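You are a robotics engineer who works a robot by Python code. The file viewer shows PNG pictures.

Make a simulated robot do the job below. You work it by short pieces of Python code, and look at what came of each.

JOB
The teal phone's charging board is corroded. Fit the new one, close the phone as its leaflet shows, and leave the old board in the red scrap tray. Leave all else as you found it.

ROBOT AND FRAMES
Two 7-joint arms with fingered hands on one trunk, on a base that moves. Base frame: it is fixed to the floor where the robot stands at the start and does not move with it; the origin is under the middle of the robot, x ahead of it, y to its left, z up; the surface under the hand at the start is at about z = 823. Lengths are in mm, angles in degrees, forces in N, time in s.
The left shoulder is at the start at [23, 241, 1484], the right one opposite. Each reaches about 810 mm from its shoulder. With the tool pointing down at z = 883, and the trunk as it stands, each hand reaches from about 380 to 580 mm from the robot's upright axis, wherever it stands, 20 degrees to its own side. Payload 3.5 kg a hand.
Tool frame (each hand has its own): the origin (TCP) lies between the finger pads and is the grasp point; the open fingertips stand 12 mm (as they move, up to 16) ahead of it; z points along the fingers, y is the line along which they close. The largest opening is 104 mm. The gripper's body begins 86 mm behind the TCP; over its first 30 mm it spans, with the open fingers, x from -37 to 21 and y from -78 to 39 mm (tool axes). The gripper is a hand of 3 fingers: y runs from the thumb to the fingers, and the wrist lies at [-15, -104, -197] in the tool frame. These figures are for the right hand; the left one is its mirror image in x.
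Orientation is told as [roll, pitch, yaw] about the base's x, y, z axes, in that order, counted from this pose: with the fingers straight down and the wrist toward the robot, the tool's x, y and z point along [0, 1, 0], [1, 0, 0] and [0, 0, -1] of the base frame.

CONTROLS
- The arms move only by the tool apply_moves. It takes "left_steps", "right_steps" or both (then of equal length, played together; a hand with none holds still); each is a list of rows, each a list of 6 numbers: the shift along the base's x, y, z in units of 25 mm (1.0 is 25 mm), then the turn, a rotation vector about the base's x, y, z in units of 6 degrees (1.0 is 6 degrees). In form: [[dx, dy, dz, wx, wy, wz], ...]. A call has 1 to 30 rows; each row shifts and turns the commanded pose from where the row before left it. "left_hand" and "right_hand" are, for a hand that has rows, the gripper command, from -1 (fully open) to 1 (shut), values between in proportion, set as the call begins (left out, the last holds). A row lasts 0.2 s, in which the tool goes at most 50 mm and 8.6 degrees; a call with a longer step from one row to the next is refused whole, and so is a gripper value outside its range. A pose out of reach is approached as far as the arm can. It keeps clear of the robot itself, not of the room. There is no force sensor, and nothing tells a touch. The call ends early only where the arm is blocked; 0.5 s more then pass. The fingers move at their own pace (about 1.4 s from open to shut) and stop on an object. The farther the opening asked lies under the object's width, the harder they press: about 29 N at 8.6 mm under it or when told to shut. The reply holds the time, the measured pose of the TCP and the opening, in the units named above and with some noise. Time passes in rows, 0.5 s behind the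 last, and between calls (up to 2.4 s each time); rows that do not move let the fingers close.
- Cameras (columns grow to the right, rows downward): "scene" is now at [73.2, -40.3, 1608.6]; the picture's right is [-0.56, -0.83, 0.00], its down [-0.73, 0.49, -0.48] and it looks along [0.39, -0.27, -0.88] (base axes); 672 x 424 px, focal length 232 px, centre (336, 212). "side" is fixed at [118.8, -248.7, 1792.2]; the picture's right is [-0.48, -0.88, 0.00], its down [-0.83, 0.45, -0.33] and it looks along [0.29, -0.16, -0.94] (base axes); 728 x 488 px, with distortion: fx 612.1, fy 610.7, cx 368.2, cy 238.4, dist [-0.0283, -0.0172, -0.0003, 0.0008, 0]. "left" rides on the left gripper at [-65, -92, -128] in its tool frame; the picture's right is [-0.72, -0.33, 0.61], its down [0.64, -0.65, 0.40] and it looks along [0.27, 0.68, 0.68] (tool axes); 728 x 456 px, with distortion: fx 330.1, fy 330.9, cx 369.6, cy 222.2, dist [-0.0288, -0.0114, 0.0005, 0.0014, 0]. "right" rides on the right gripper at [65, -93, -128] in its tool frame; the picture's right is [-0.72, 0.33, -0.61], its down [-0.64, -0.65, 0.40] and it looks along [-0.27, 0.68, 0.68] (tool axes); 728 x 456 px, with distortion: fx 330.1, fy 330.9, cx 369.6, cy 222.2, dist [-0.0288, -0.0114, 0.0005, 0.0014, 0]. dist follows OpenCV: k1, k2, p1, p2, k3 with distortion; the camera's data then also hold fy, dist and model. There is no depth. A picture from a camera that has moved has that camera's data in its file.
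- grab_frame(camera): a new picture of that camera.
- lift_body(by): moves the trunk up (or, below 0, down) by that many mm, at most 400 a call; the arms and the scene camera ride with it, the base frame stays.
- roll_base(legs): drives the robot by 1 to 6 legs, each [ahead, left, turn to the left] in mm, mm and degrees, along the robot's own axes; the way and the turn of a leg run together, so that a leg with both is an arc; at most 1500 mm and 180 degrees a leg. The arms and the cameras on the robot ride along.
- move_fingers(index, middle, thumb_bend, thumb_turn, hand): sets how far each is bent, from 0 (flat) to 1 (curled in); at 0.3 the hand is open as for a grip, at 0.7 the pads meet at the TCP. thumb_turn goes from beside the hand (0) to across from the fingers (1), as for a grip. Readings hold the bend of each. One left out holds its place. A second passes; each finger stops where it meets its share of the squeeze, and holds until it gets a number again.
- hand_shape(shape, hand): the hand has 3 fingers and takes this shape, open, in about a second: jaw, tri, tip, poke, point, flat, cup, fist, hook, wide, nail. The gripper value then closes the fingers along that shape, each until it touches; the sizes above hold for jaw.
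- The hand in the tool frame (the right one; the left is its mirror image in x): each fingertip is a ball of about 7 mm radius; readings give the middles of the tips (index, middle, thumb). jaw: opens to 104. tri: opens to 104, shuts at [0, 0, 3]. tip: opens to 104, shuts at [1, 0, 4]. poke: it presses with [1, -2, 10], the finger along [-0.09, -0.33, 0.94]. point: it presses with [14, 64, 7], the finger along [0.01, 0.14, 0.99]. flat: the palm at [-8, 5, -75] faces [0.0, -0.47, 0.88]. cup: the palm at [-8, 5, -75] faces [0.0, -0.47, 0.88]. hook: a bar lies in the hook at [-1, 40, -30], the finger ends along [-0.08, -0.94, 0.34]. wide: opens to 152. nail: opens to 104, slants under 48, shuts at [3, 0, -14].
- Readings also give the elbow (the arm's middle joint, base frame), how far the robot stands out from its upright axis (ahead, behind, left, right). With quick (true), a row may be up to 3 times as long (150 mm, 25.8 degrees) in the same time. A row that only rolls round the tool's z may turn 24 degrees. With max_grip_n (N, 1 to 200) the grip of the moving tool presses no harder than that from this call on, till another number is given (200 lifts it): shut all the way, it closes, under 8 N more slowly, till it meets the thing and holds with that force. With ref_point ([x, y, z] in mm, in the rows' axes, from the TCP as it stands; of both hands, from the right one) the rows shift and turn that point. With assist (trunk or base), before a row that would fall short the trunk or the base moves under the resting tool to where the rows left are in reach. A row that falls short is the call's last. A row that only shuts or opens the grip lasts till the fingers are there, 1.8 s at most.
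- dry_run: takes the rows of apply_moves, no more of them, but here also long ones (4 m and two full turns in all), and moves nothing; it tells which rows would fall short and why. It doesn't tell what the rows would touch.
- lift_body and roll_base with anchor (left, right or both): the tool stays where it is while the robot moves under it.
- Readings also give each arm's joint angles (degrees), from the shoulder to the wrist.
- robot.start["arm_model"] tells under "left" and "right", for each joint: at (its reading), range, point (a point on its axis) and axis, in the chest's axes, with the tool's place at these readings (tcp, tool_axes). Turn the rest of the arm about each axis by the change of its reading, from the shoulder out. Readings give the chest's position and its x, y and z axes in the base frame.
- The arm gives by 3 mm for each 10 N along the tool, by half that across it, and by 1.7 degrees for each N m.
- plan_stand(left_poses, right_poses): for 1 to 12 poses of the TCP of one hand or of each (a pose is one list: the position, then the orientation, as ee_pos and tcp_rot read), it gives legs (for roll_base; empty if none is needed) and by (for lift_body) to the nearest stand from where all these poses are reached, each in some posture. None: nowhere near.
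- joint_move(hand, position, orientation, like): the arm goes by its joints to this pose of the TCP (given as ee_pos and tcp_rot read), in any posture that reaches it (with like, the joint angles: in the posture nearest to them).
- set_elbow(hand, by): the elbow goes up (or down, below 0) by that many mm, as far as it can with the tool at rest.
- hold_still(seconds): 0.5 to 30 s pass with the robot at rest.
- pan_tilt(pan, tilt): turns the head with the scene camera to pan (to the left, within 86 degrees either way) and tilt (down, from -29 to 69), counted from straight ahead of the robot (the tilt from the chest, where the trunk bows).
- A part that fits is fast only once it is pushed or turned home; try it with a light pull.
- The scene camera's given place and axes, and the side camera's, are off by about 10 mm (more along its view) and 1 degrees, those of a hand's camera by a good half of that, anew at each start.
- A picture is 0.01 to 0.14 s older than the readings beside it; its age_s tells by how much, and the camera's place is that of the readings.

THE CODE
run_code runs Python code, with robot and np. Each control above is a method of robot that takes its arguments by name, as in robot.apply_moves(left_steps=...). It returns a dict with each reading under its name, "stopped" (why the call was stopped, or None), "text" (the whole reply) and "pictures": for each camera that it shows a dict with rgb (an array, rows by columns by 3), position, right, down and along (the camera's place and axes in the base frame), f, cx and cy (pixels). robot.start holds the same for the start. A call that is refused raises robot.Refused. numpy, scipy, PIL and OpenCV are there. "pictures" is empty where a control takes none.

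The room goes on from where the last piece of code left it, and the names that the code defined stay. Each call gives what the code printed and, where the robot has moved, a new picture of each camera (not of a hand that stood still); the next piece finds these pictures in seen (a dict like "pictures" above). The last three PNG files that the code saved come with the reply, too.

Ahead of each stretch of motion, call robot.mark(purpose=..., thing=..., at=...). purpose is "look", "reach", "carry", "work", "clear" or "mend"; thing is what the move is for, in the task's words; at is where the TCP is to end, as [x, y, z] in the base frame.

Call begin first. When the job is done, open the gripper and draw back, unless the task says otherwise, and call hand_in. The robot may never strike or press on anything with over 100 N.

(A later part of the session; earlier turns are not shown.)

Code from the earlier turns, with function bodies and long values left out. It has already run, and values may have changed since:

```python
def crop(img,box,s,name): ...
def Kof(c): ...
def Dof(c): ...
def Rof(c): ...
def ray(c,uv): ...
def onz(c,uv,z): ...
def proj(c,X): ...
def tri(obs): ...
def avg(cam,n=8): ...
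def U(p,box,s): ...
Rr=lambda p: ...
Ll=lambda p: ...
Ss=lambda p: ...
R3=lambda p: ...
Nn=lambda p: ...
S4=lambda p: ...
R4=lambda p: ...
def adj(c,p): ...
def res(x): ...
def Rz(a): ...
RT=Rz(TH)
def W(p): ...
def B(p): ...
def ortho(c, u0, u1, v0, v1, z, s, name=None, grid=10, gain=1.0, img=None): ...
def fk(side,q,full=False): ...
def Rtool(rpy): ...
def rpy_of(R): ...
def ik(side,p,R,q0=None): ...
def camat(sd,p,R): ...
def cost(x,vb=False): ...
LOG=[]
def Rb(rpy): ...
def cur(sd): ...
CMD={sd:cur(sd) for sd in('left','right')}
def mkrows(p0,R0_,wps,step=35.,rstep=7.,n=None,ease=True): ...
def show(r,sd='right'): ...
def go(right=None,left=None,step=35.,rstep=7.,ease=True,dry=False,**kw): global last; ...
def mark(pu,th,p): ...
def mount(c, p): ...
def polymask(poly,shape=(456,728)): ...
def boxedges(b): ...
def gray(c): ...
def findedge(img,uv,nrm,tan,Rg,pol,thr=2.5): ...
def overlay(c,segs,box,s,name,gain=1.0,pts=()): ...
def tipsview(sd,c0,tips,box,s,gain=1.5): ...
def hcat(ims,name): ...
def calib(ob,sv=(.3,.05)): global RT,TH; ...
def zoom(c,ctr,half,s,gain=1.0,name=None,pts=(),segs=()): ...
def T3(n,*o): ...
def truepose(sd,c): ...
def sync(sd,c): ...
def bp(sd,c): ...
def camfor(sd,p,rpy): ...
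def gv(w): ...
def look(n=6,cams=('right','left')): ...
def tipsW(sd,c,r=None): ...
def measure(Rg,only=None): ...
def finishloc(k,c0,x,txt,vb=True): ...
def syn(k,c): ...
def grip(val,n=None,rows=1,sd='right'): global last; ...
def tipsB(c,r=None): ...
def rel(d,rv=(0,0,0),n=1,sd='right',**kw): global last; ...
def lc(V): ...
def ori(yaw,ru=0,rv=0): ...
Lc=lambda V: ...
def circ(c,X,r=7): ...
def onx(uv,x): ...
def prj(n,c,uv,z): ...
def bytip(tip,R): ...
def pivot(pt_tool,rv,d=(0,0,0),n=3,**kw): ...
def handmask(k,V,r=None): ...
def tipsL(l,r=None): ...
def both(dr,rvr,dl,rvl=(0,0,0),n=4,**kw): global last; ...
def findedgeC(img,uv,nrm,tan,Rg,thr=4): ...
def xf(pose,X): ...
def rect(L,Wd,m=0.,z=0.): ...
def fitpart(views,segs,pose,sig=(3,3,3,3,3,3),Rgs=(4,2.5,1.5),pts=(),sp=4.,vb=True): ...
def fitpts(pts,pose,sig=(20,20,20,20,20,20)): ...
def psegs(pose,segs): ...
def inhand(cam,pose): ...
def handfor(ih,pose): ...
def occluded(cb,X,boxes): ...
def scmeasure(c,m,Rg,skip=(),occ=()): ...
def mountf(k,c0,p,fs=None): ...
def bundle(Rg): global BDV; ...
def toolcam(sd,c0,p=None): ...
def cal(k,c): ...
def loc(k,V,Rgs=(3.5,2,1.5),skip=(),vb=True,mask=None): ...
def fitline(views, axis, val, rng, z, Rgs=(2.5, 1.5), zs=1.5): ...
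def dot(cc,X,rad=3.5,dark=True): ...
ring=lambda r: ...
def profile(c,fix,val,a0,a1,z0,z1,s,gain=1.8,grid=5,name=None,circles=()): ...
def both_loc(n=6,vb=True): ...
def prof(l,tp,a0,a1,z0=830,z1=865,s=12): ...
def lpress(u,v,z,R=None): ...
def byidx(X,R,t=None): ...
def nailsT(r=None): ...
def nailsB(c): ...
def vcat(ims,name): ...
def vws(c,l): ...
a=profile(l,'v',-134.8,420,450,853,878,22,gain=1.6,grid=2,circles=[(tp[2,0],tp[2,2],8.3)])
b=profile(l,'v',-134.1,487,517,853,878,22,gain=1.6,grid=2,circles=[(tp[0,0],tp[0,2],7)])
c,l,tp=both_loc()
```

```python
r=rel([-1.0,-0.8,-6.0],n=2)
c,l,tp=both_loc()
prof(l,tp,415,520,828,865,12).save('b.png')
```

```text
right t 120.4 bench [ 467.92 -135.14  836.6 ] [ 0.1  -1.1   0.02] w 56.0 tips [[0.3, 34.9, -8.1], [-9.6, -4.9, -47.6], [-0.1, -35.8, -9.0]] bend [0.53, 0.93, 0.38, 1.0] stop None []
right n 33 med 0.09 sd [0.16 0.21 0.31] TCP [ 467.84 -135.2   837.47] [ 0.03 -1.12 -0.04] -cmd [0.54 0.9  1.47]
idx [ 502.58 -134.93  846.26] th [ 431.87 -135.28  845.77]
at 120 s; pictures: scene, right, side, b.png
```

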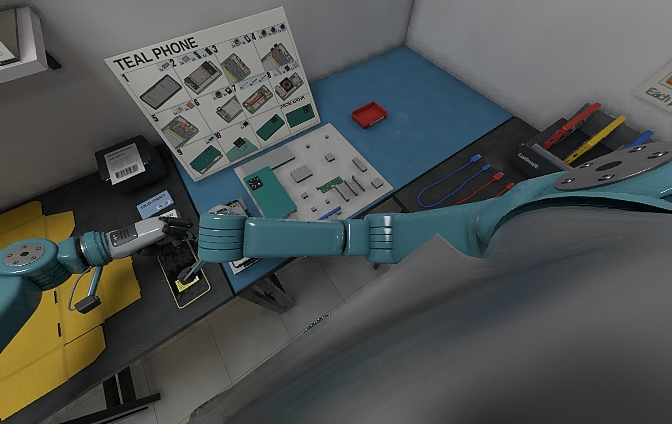

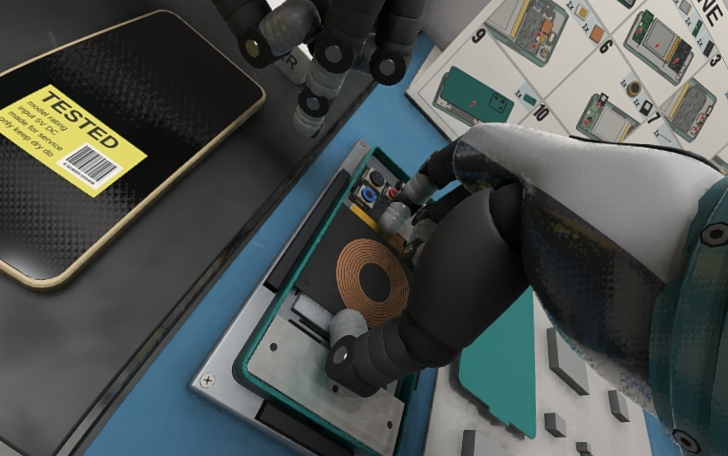

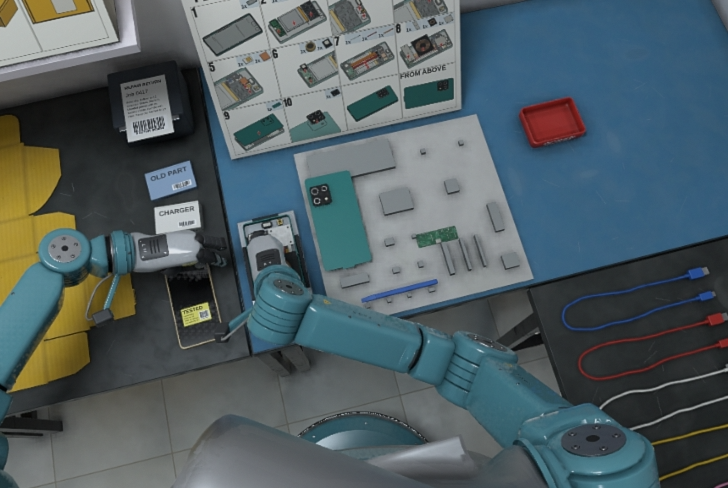

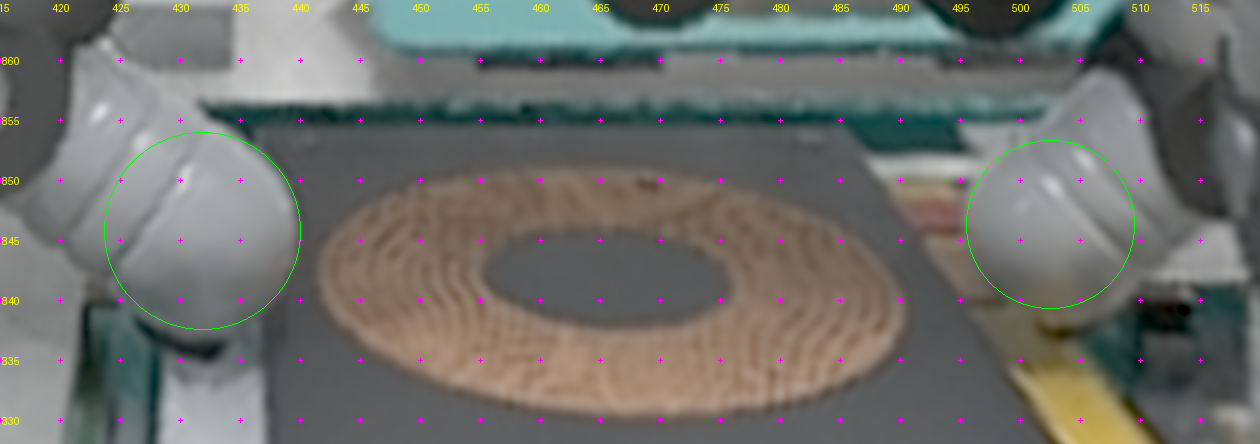

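```python
r=rel([0,0,-2.2],rv=(0,0.5,0),n=1)
c,l,tp=both_loc()
prof(l,tp,415,520,828,865,12).save('b.png')
```

```text
right t 120.8 bench [ 466.64 -134.23  836.4 ] [ 0.2  -1.1   0.12] w 55.7 tips [[0.3, 34.9, -8.1], [-9.6, -4.9, -47.6], [-0.1, -35.5, -8.0]] bend [0.53, 0.93, 0.38, 1.0] stop None []
right n 33 med 0.09 sd [0.16 0.21 0.31] TCP [ 467.3  -135.12  836.8 ] [ 0.1  -1.06 -0.03] -cmd [-0.    0.98  3.  ]
idx [ 502.04 -134.85  845.55] th [ 431.66 -135.21  844.14]
at 121 s; pictures: scene, side, b.png
```

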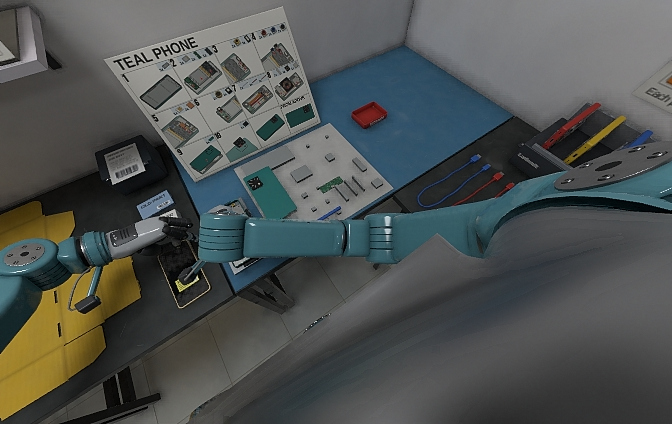

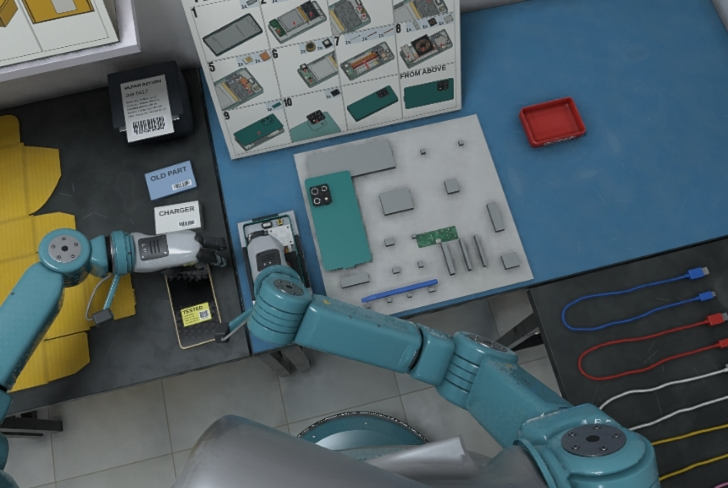

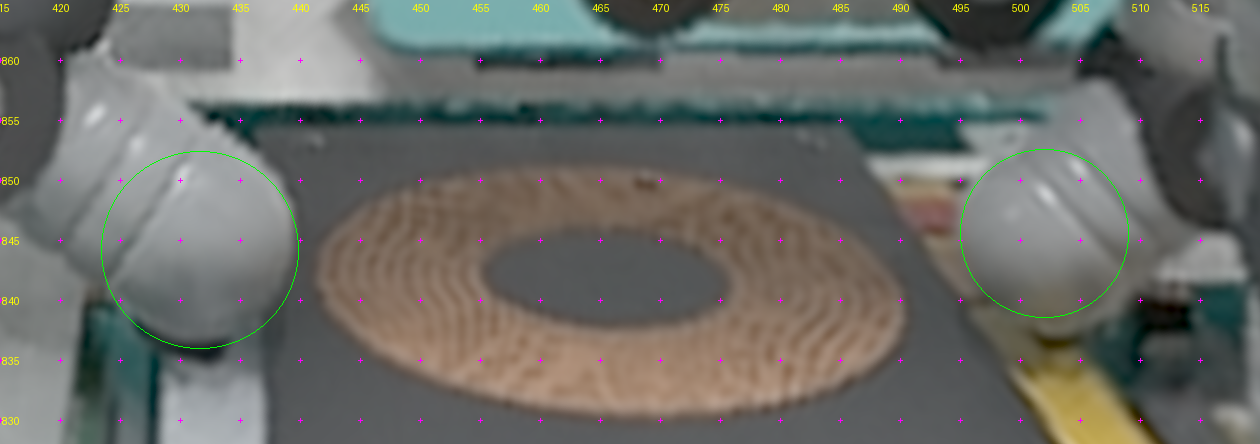

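```python
r=grip(gv(48),8)
c,l,tp=both_loc()
prof(l,tp,415,520,828,865,12).save('b.png')
```

```text
right t 122.0 bench [ 467.01 -134.86  832.9 ] [ 0.1  -1.1   0.12] w 53.3 tips [[-0.4, 33.2, -10.2], [-8.3, -3.1, -54.2], [0.3, -33.0, -11.7]] bend [0.56, 0.98, 0.38, 1.0] stop None []
right n 34 med 0.08 sd [0.16 0.21 0.3 ] TCP [ 467.06 -135.56  834.32] [ 0.04 -1.1   0.02] -cmd [-0.24  0.54  0.52]
idx [ 500.05 -135.96  845.16] th [ 433.84 -135.29  845.39]
at 122 s; pictures: scene, side, b.png
```

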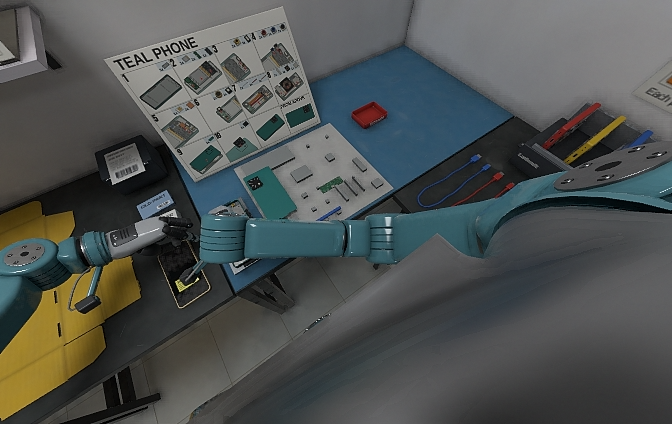

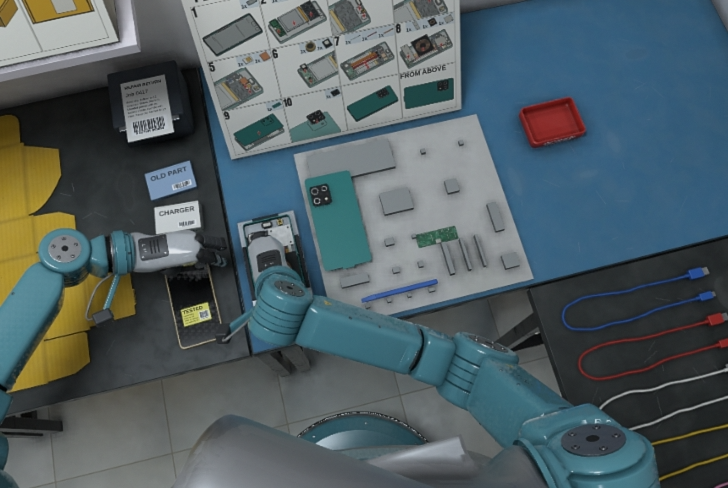

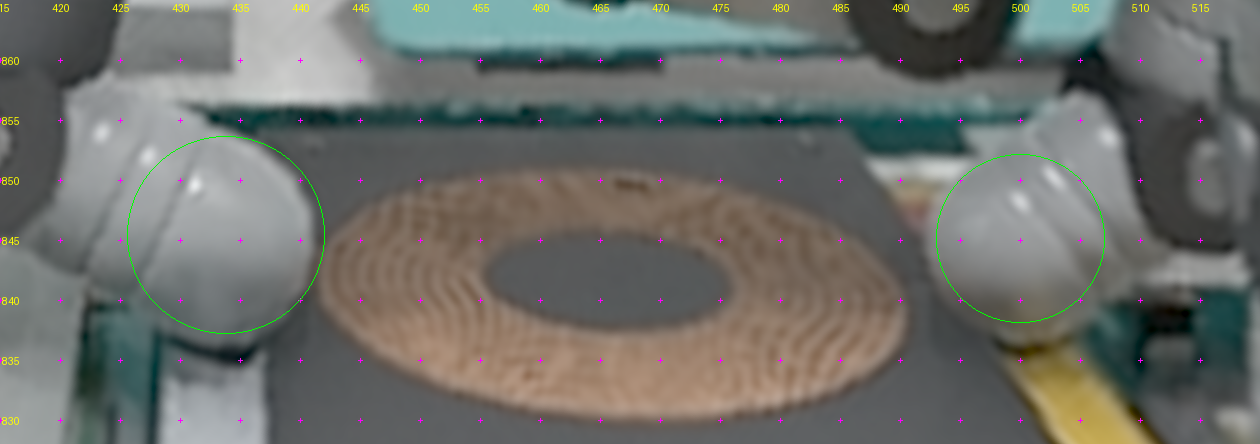

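```python
mark('work','wireless coil',[467,-135.5,835])
r=pivot([0.3,-29,-3.0],(0,-3.5,0),d=(0,0,-1.2),n=3)
c,l,tp=both_loc()
prof(l,tp,385,570,822,865,7).save('b.png')
ortho(c,385,570,-195,-90,837.7,5,'a.png',gain=1.4);
```

```text
right t 122.9 bench [ 464.42 -135.23  834.6 ] [-0.2  -4.    0.12] w 52.5 tips [[1.2, 27.0, -11.7], [-9.4, -3.0, -59.5], [0.4, -31.0, -12.6]] bend [0.63, 1.0, 0.38, 1.0] stop None []
right n 45 med 0.07 sd [0.14 0.2  0.2 ] TCP [ 465.   -136.03  835.31] [-0.29 -4.03  0.11] -cmd [-2.41  0.07  0.93]
idx [ 491.11 -134.72  848.87] th [ 433.19 -135.62  845.69]
at 123 s; pictures: scene, side, b.png, a.png
```

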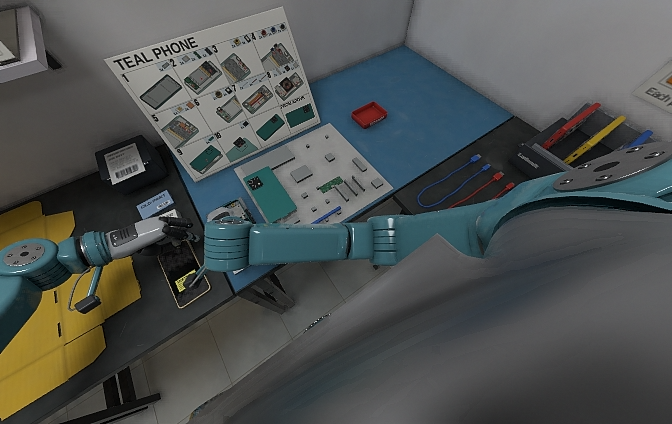

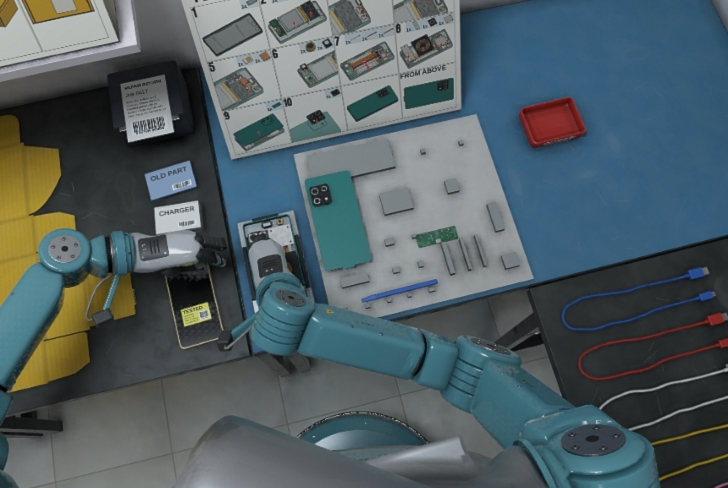

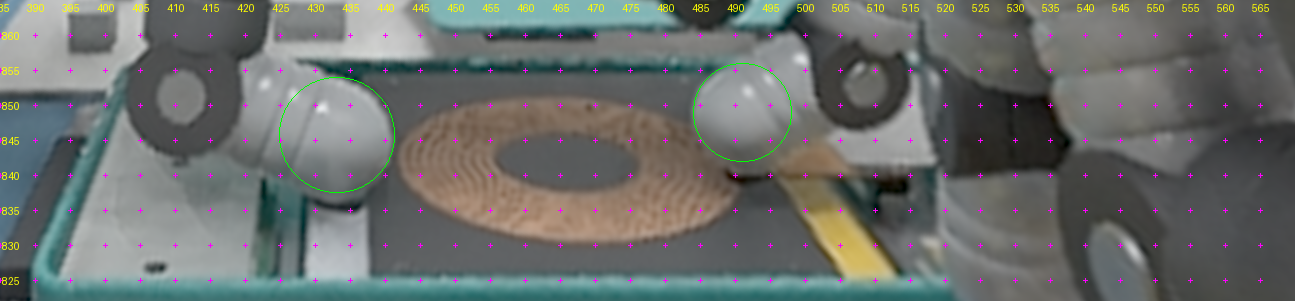

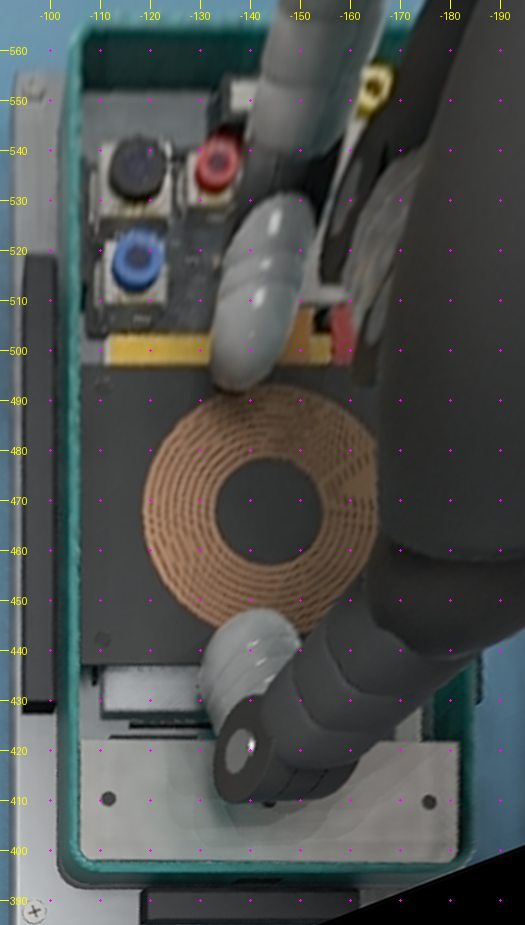

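```python
mark('mend','wireless coil',[471,-135.5,836])
r=rel([5.0,0,0.8],n=2)
c,l,tp=both_loc()
prof(l,tp,385,570,822,865,7).save('b.png')
ortho(c,385,570,-195,-90,837.7,5,'a.png',gain=1.4);
```

```text
right t 123.7 bench [ 467.34 -134.15  834.5 ] [-0.2  -3.9   0.22] w 52.6 tips [[1.2, 27.0, -11.7], [-9.4, -3.0, -59.5], [-0.4, -34.0, -12.0]] bend [0.63, 1.0, 0.38, 1.0] stop None []
right n 45 med 0.08 sd [0.14 0.2  0.2 ] TCP [ 468.09 -135.17  835.92] [-0.34 -3.76  0.23] -cmd [-4.32  0.93  0.74]
idx [ 494.26 -133.8   849.36] th [ 433.38 -135.64  845.66]
at 124 s; pictures: scene, right, side, b.png, a.png
```

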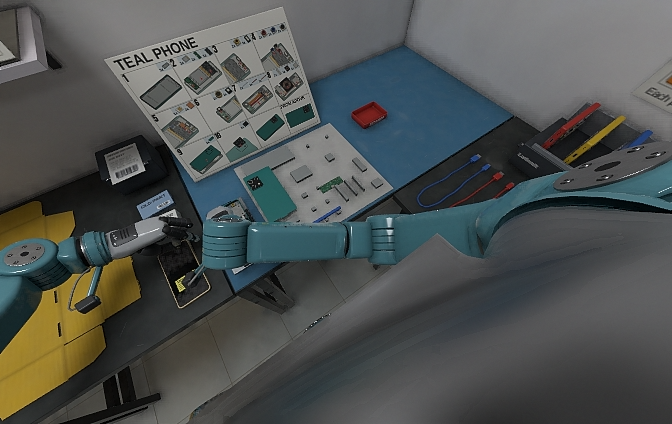

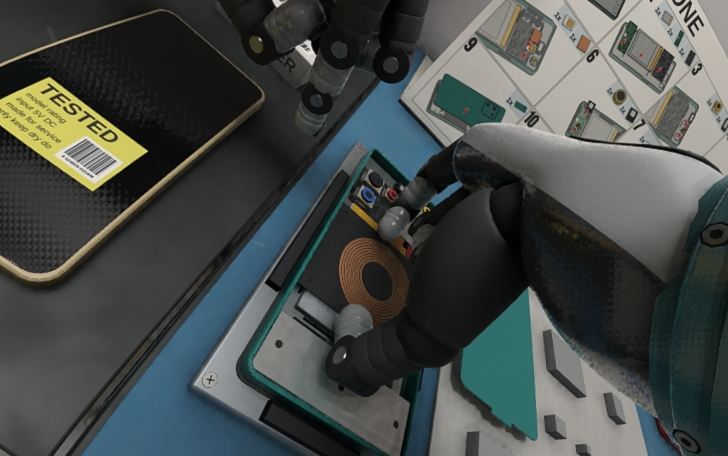

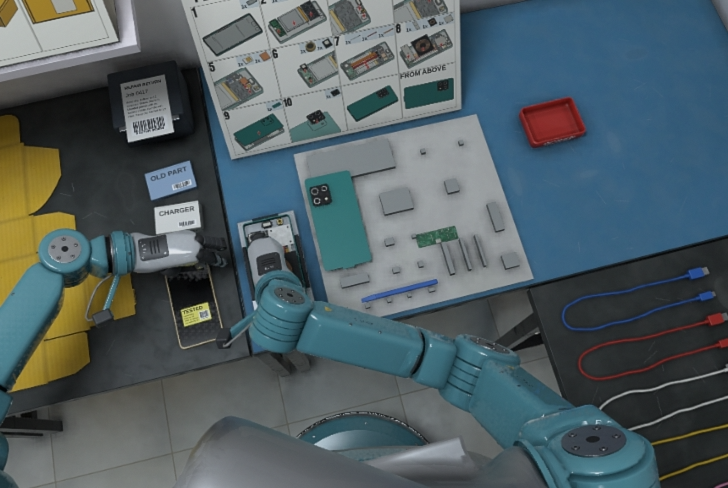

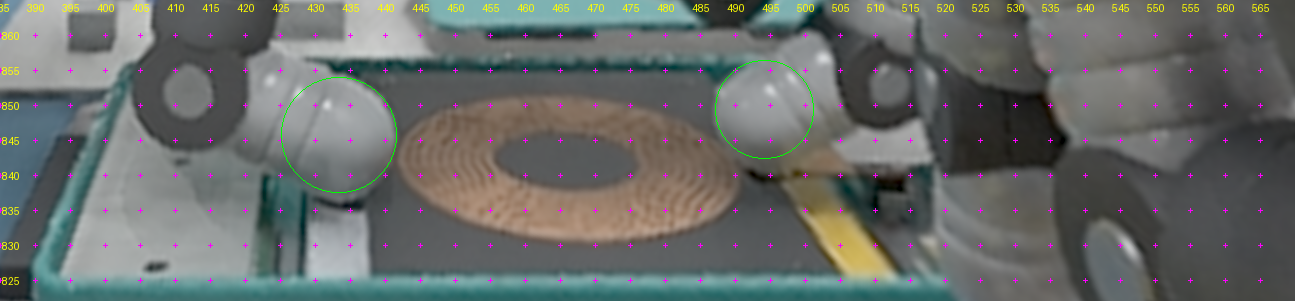

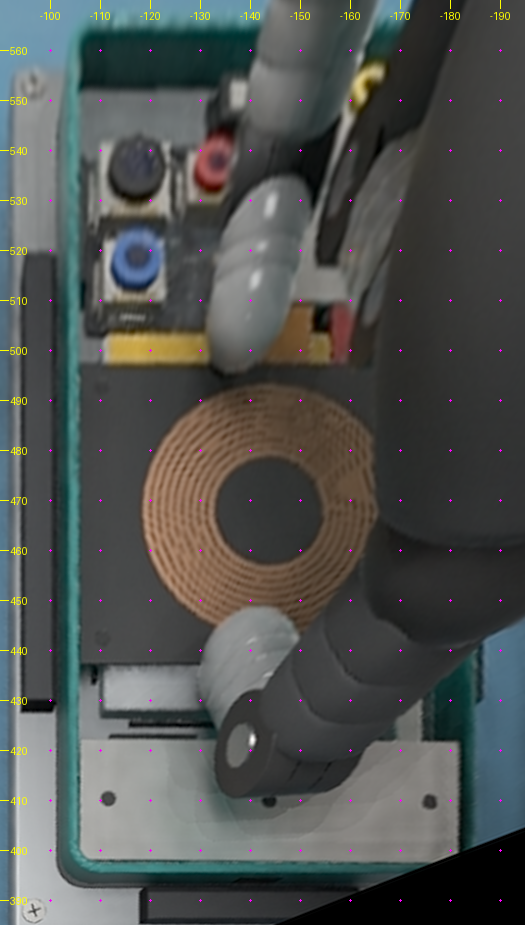

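```python
l=loc('left',{'left':avg('left',24),'right':c},vb=True)
a=profile(l,'v',-135.5,418,448,826,856,22,gain=1.5,grid=2,circles=[(tp[2,0],tp[2,2],8.3)])
b=profile(l,'v',-134.1,482,512,826,856,22,gain=1.5,grid=2,circles=[(tp[0,0],tp[0,2],7)])
hcat([a,b],'a.png'); print(B(l['position']))
```

```text
left n 31 med 0.06 sd [0.35 0.19 0.51] TCP [499.77 -61.13 865.31] [ -0.01 -29.87 -89.87] -cmd [-0.23  0.87 -2.69]
[433.68  72.68 928.7 ]
at 124 s; pictures: a.png
```

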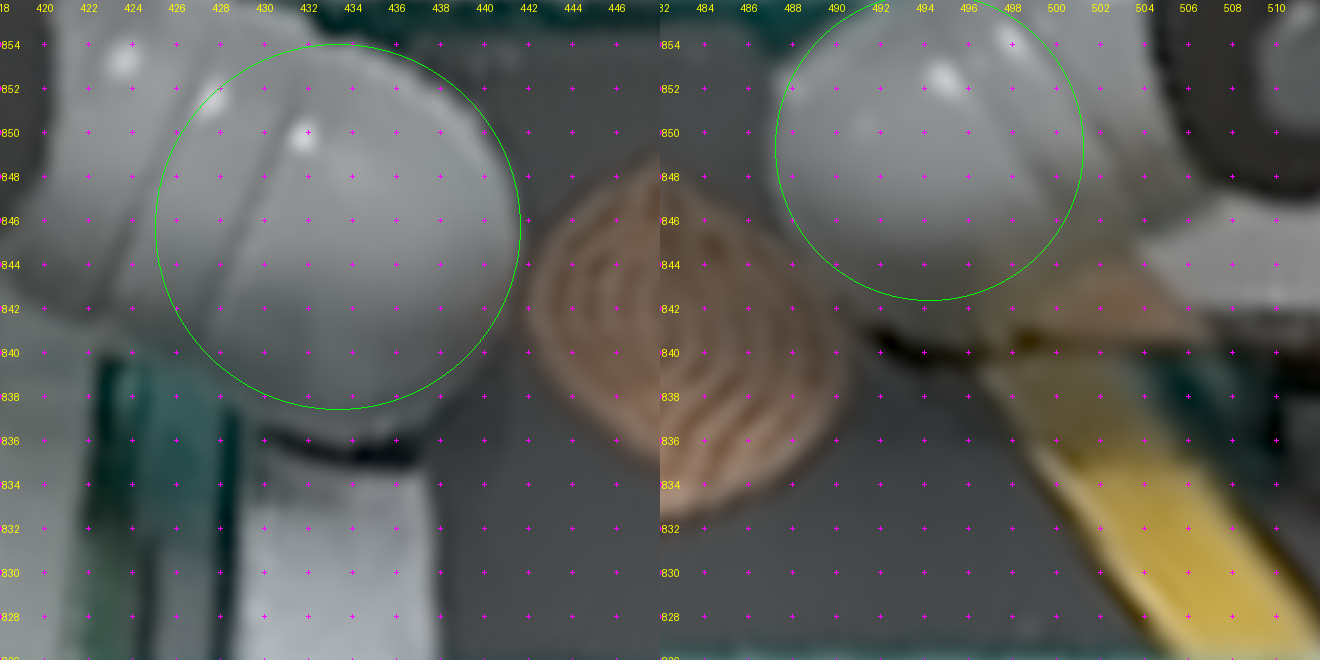

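```python
mark('work','wireless coil',[473,-135.5,834])
R=ori(0,0,-0.3); tth=np.array([0,-34.4,-10.]); tix=np.array([.8,32.8,-8.8])
p=np.array([433.4+6.0,-136.0,845.2])-R@tth
print(p,p+R@tix, B(CMD['right'][0]))
r=go(right=[(p,R)],right_hand=gv(53),max_grip_n=30,step=1.5,rstep=1.3,ease=False)
c,l,tp=both_loc()
prof(l,tp,385,570,822,865,7).save('b.png')
```

```text
[ 473.85 -136.    835.38] [ 506.61 -135.2   844.35] [ 472.41 -136.1   835.18]
right t 124.7 bench [ 471.98 -136.03  834.9 ] [-0.   -0.7   0.22] w 53.6 tips [[0.3, 32.7, -9.9], [-9.0, -4.4, -47.1], [-0.6, -36.7, -9.6]] bend [0.56, 0.93, 0.38, 1.0] stop None []
right n 35 med 0.08 sd [0.15 0.2  0.3 ] TCP [ 472.03 -136.06  835.93] [ 0.03 -0.71  0.09] -cmd [-1.82 -0.06  0.55]
idx [ 504.61 -135.71  846.24] th [ 435.22 -136.72  845.07]
at 125 s; pictures: scene, right, side, b.png
```

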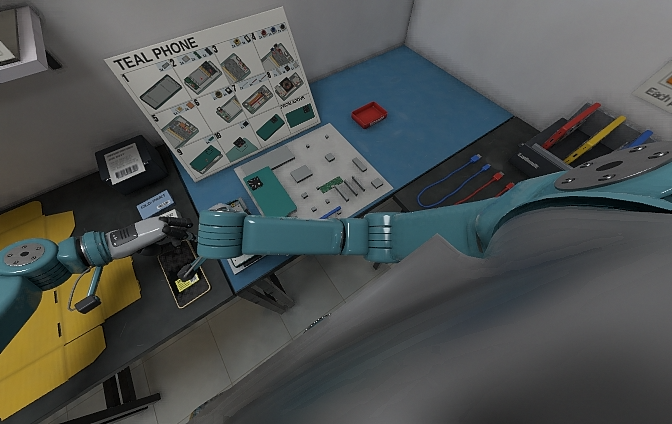

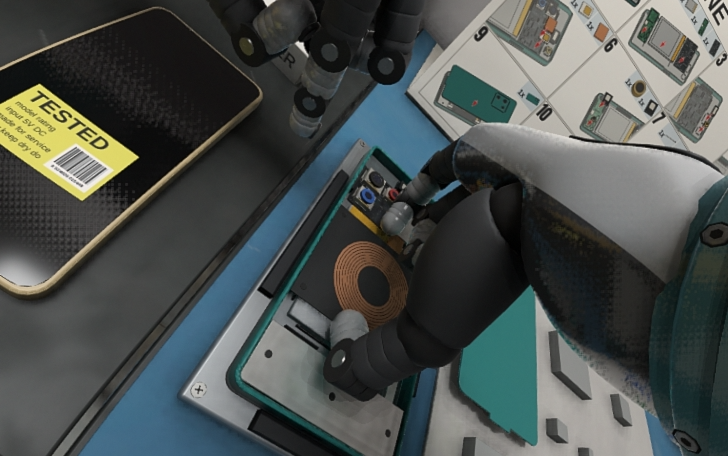

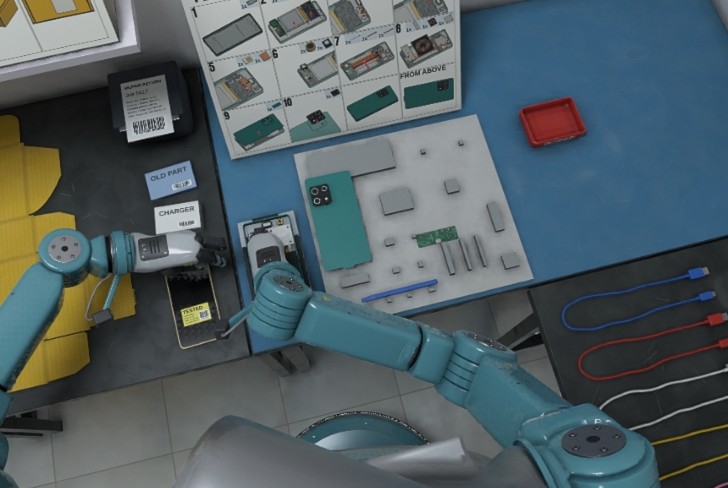

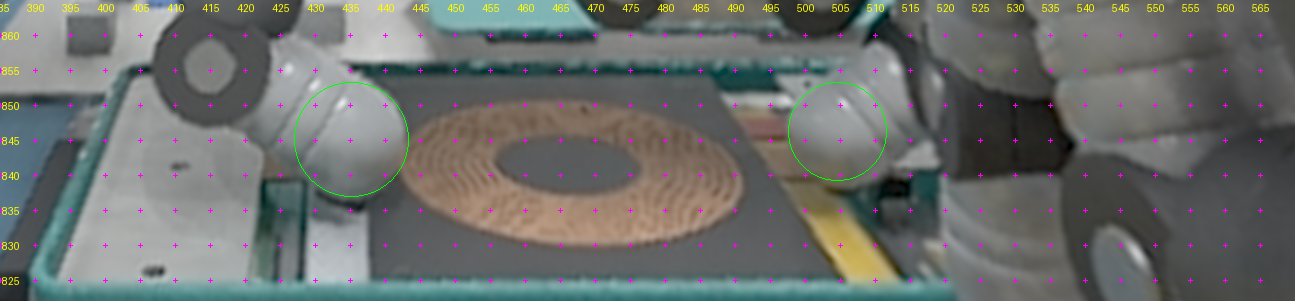

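```python
r=pivot([0.3,32,-0.5],(0,4.5,0),d=(0,0,-2.0),n=4)
c,l,tp=both_loc()
prof(l,tp,385,570,822,865,7).save('b.png')
ortho(c,385,570,-195,-90,837.7,5,'a.png',gain=1.4);
```

```text
right t 126.0 bench [ 474.34 -135.2   834.6 ] [-0.2   3.8  -0.18] w 52.5 tips [[0.3, 32.7, -9.9], [-9.0, -4.4, -47.1], [0.3, -33.6, -11.7]] bend [0.56, 0.93, 0.38, 1.0] stop None []
right n 31 med 0.12 sd [0.16 0.2  0.29] TCP [ 473.91 -136.12  836.55] [-0.22  3.83 -0.06] -cmd [ 0.01 -0.12  0.66]
idx [ 507.2  -135.81  844.25] th [ 441.17 -135.74  850.47]
at 126 s; pictures: scene, right, side, b.png, a.png
```

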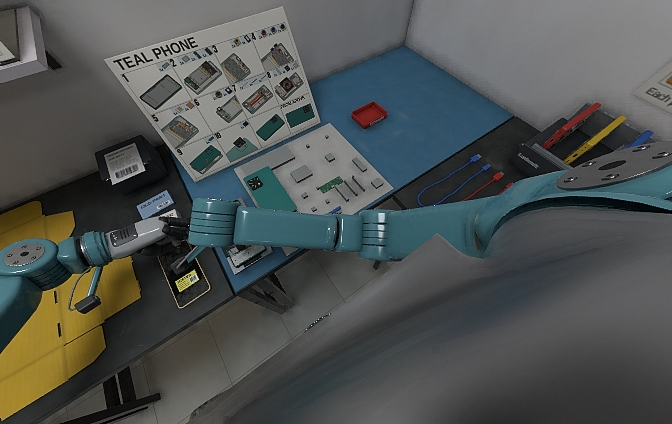

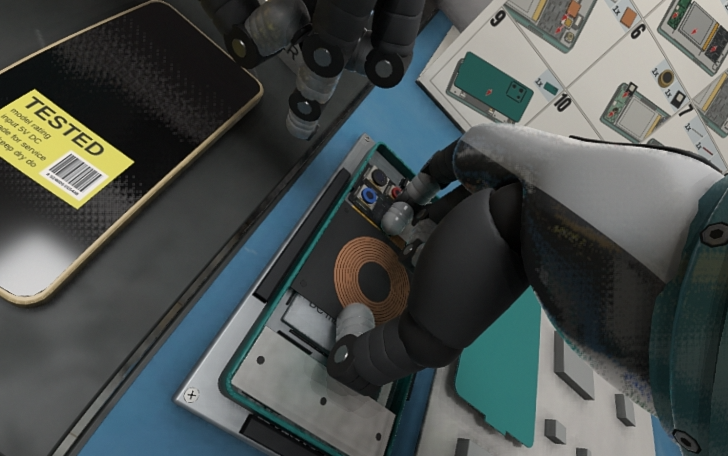

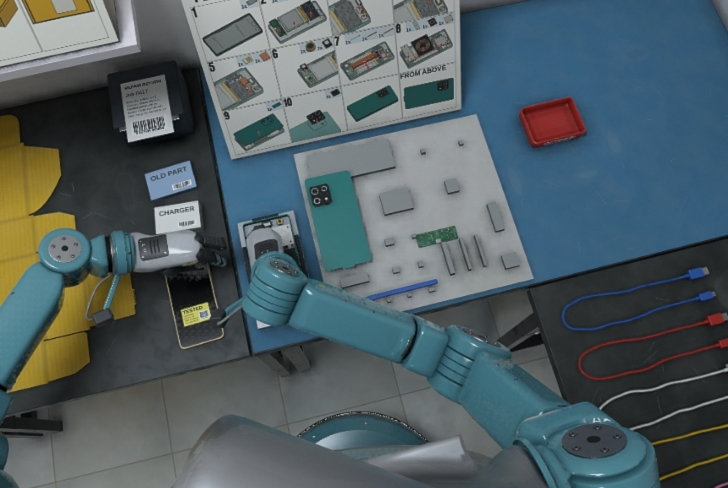

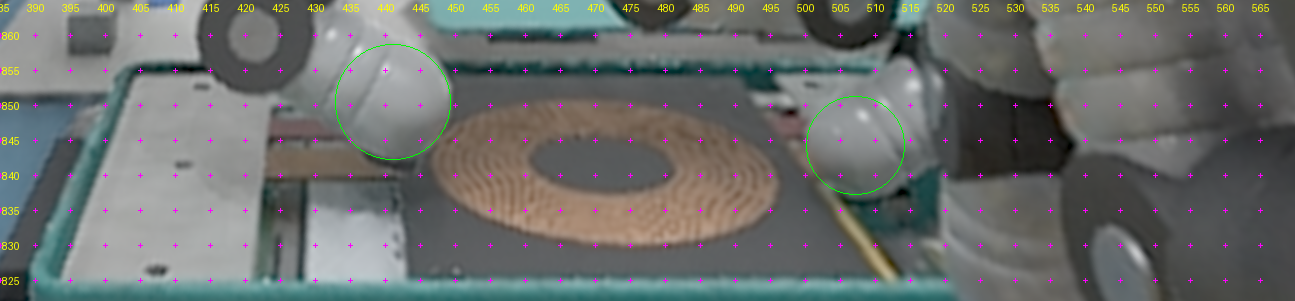

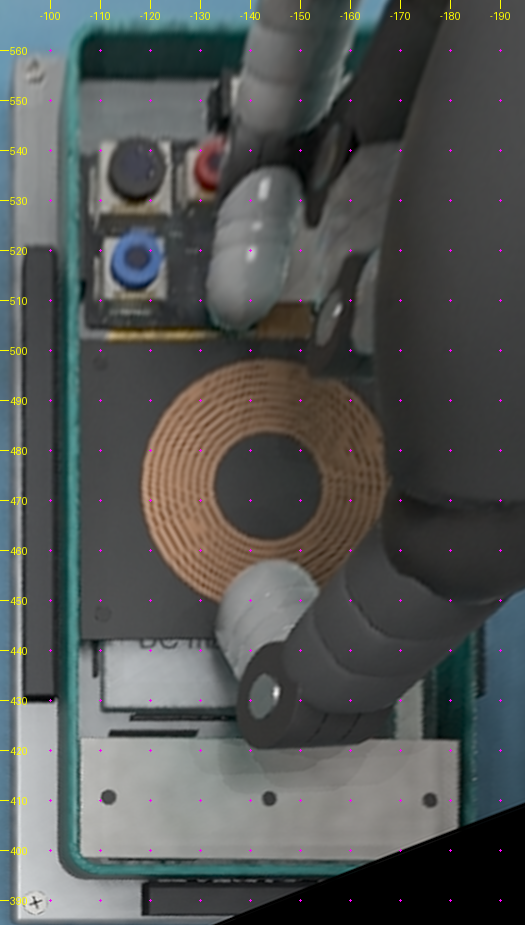

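```python
syn('right',c)
mark('reach','wireless coil',[473,-135.5,836])
R=ori(0,0,0.2); tth=np.array([0,-36,-9.]); tix=np.array([.3,35.1,-8.1])
p=np.array([437.0,-135.3,845.3])-R@tth
print(p,p+R@tix, B(CMD['right'][0]))
R1=ori(0,0,2.8); p1=np.array([436.8,-135.3,849])-R1@tth
r=go(right=[(p1,R1),(p,R)],right_hand=gv(56.7),max_grip_n=6,step=2,rstep=1.3,ease=False)
c,l,tp=both_loc()
prof(l,tp,415,530,828,865,11).save('b.png')
ortho(c,415,530,-195,-90,837.7,5,'a.png',gain=1.4);
```

```text
[ 472.97 -135.3   836.17] [ 508.1  -135.    844.15] [ 473.91 -136.12  836.55]
right t 127.1 bench [ 473.6  -133.94  834.7 ] [ 0.2   0.4  -0.08] w 56.1 tips [[0.0, 35.1, -6.5], [-9.0, -4.4, -47.1], [0.1, -36.5, -8.9]] bend [0.53, 0.93, 0.38, 1.0] stop None []
right n 33 med 0.10 sd [0.16 0.21 0.31] TCP [ 472.32 -134.76  836.52] [ 0.08  0.45 -0.1 ] -cmd [-0.65  0.54  0.34]
idx [ 507.47 -134.82  842.74] th [ 435.89 -134.61  845.71]
at 127 s; pictures: scene, right, side, b.png, a.png
```

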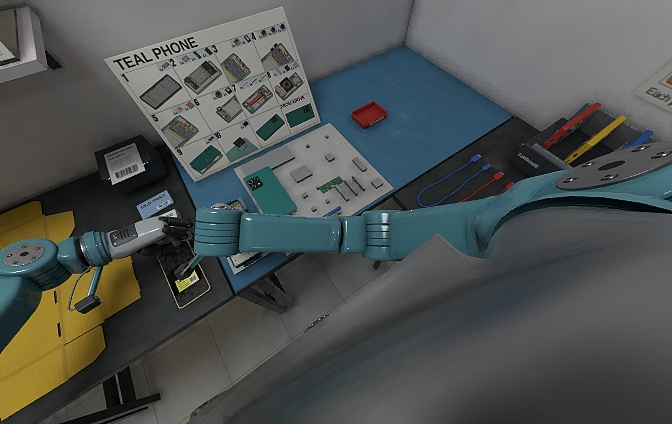

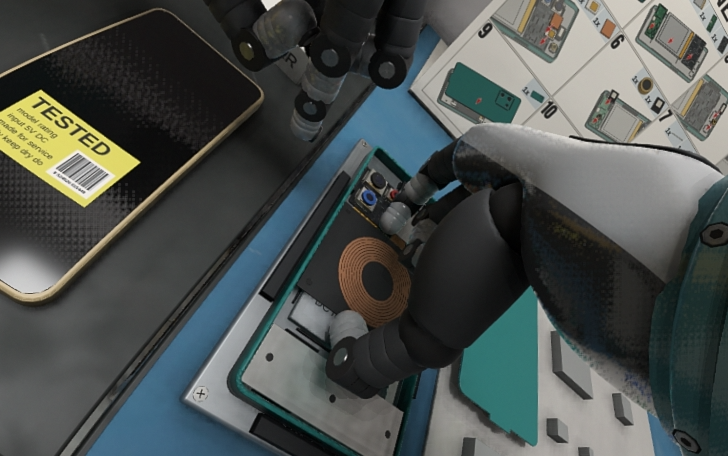

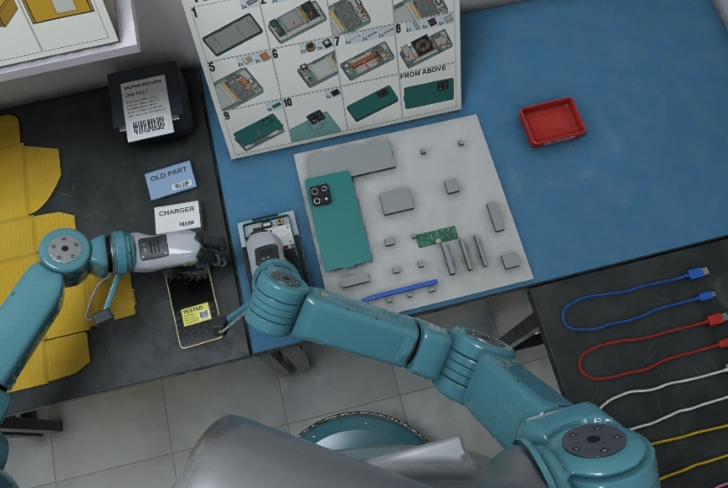

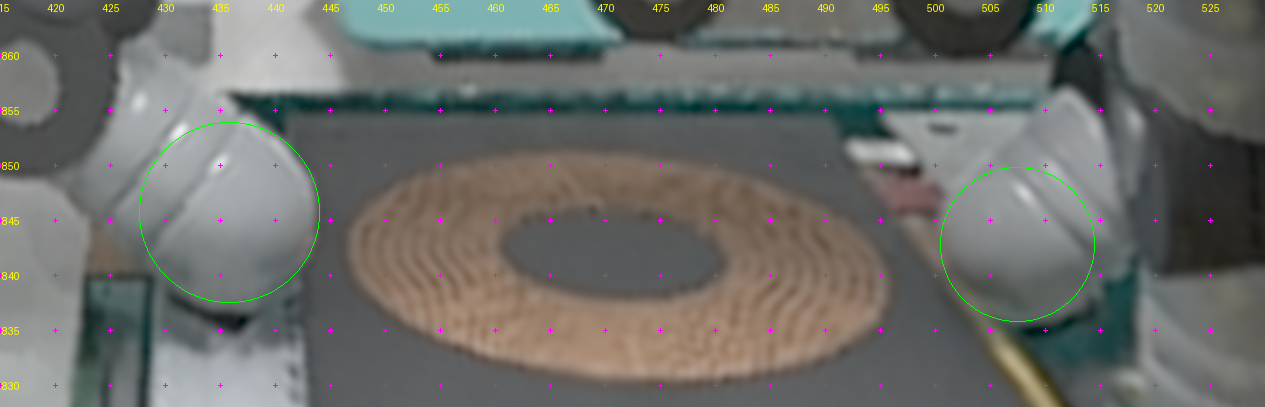

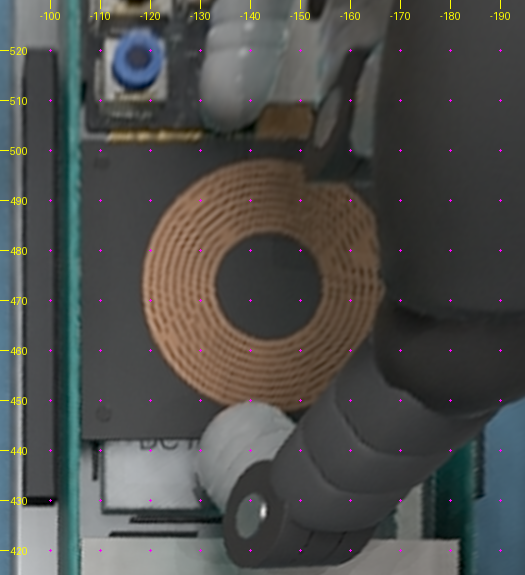

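```python
mark('reach','wireless coil',[478,-135.5,834])
p,R=CMD['right']; p=B(p)
r=go(right=[(p+[5.0,-.4,0],ori(0,0,0.0)),(p+[5.2,-.4,-2.3],ori(0,0,-0.5))],step=2.6,ease=False)
r=grip(gv(48),6)
c,l,tp=both_loc()
prof(l,tp,415,530,828,865,11).save('b.png')
ortho(c,415,530,-195,-90,837.7,5,'a.png',gain=1.4);
```

```text
right t 128.0 bench [ 477.25 -133.29  836.2 ] [ 0.3  -0.2   0.02] w 56.3 tips [[0.0, 35.1, -6.5], [-9.0, -4.4, -47.1], [-0.8, -38.0, -8.7]] bend [0.53, 0.93, 0.38, 1.0] stop None []
right t 129.0 bench [ 478.17 -133.25  833.4 ] [ 0.3  -0.5  -0.08] w 53.9 tips [[0.8, 31.8, -9.9], [-9.8, -4.0, -53.0], [-0.1, -34.1, -11.0]] bend [0.56, 0.97, 0.38, 1.0] stop None []
right n 33 med 0.09 sd [0.16 0.2  0.3 ] TCP [ 477.82 -134.59  834.72] [ 0.23 -0.46 -0.05] -cmd [-0.34  1.11  0.85]
idx [ 509.54 -133.86  844.88] th [ 443.64 -134.7   845.44]
at 129 s; pictures: scene, right, side, b.png, a.png
```

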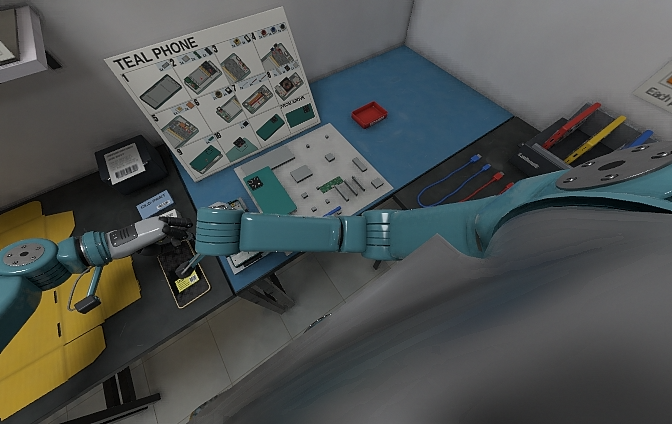

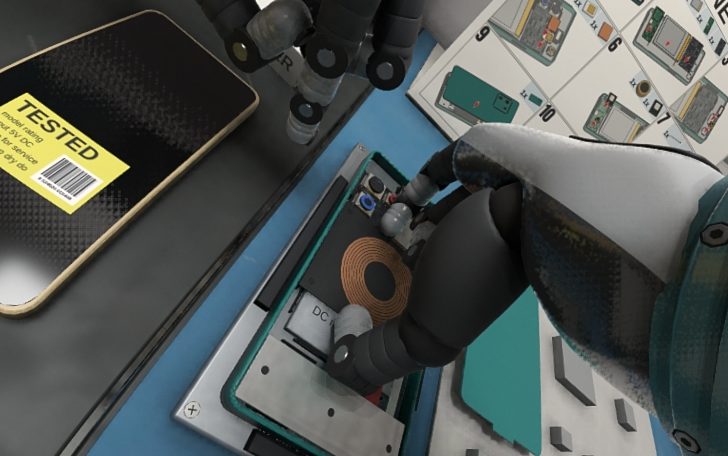

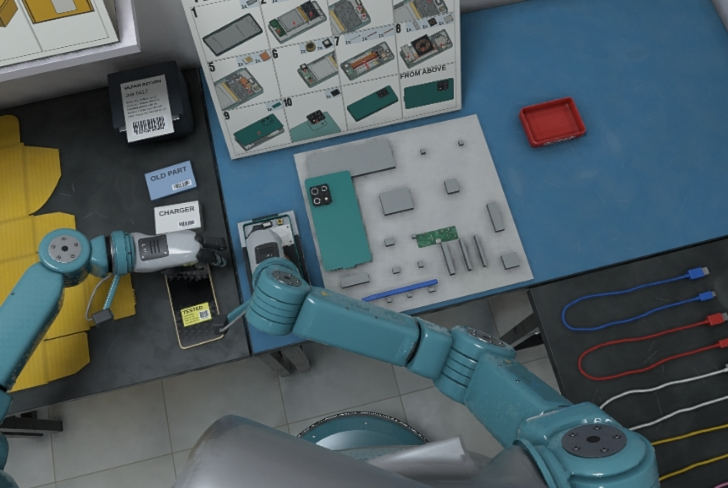

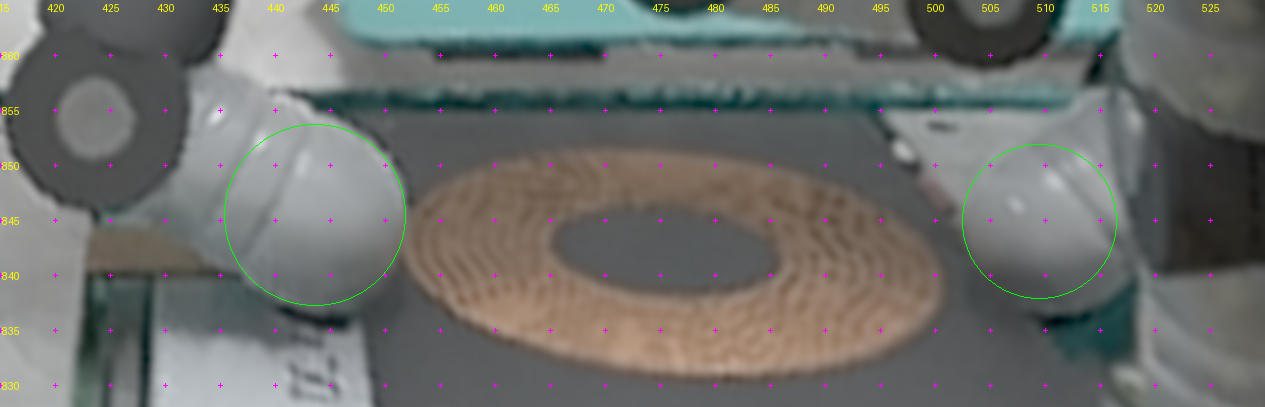

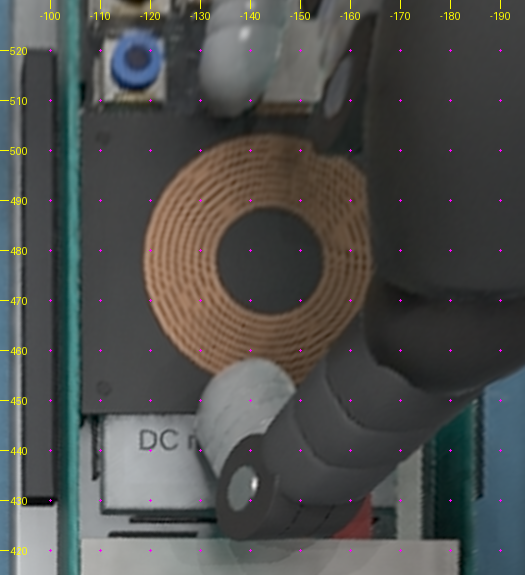

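```python
mark('carry','wireless coil',[478,-135.5,847])
r=rel([0,0,12],n=3)
c,l,tp=both_loc()
prof(l,tp,415,530,828,875,11).save('b.png')
```

```text
right t 130.1 bench [ 477.82 -134.28  843.8 ] [ 0.2  -0.5  -0.08] w 53.8 tips [[-0.1, 32.1, -8.8], [-9.2, -3.2, -57.9], [-0.1, -32.8, -10.9]] bend [0.56, 1.0, 0.38, 1.0] stop None []
right n 49 med 0.05 sd [0.16 0.2  0.3 ] TCP [ 477.14 -134.63  844.65] [ 0.13 -0.56 -0.12] -cmd [-1.02  1.07 -1.22]
idx [ 509.16 -134.81  853.76] th [ 444.24 -134.68  855.23]
at 130 s; pictures: scene, right, side, b.png
```

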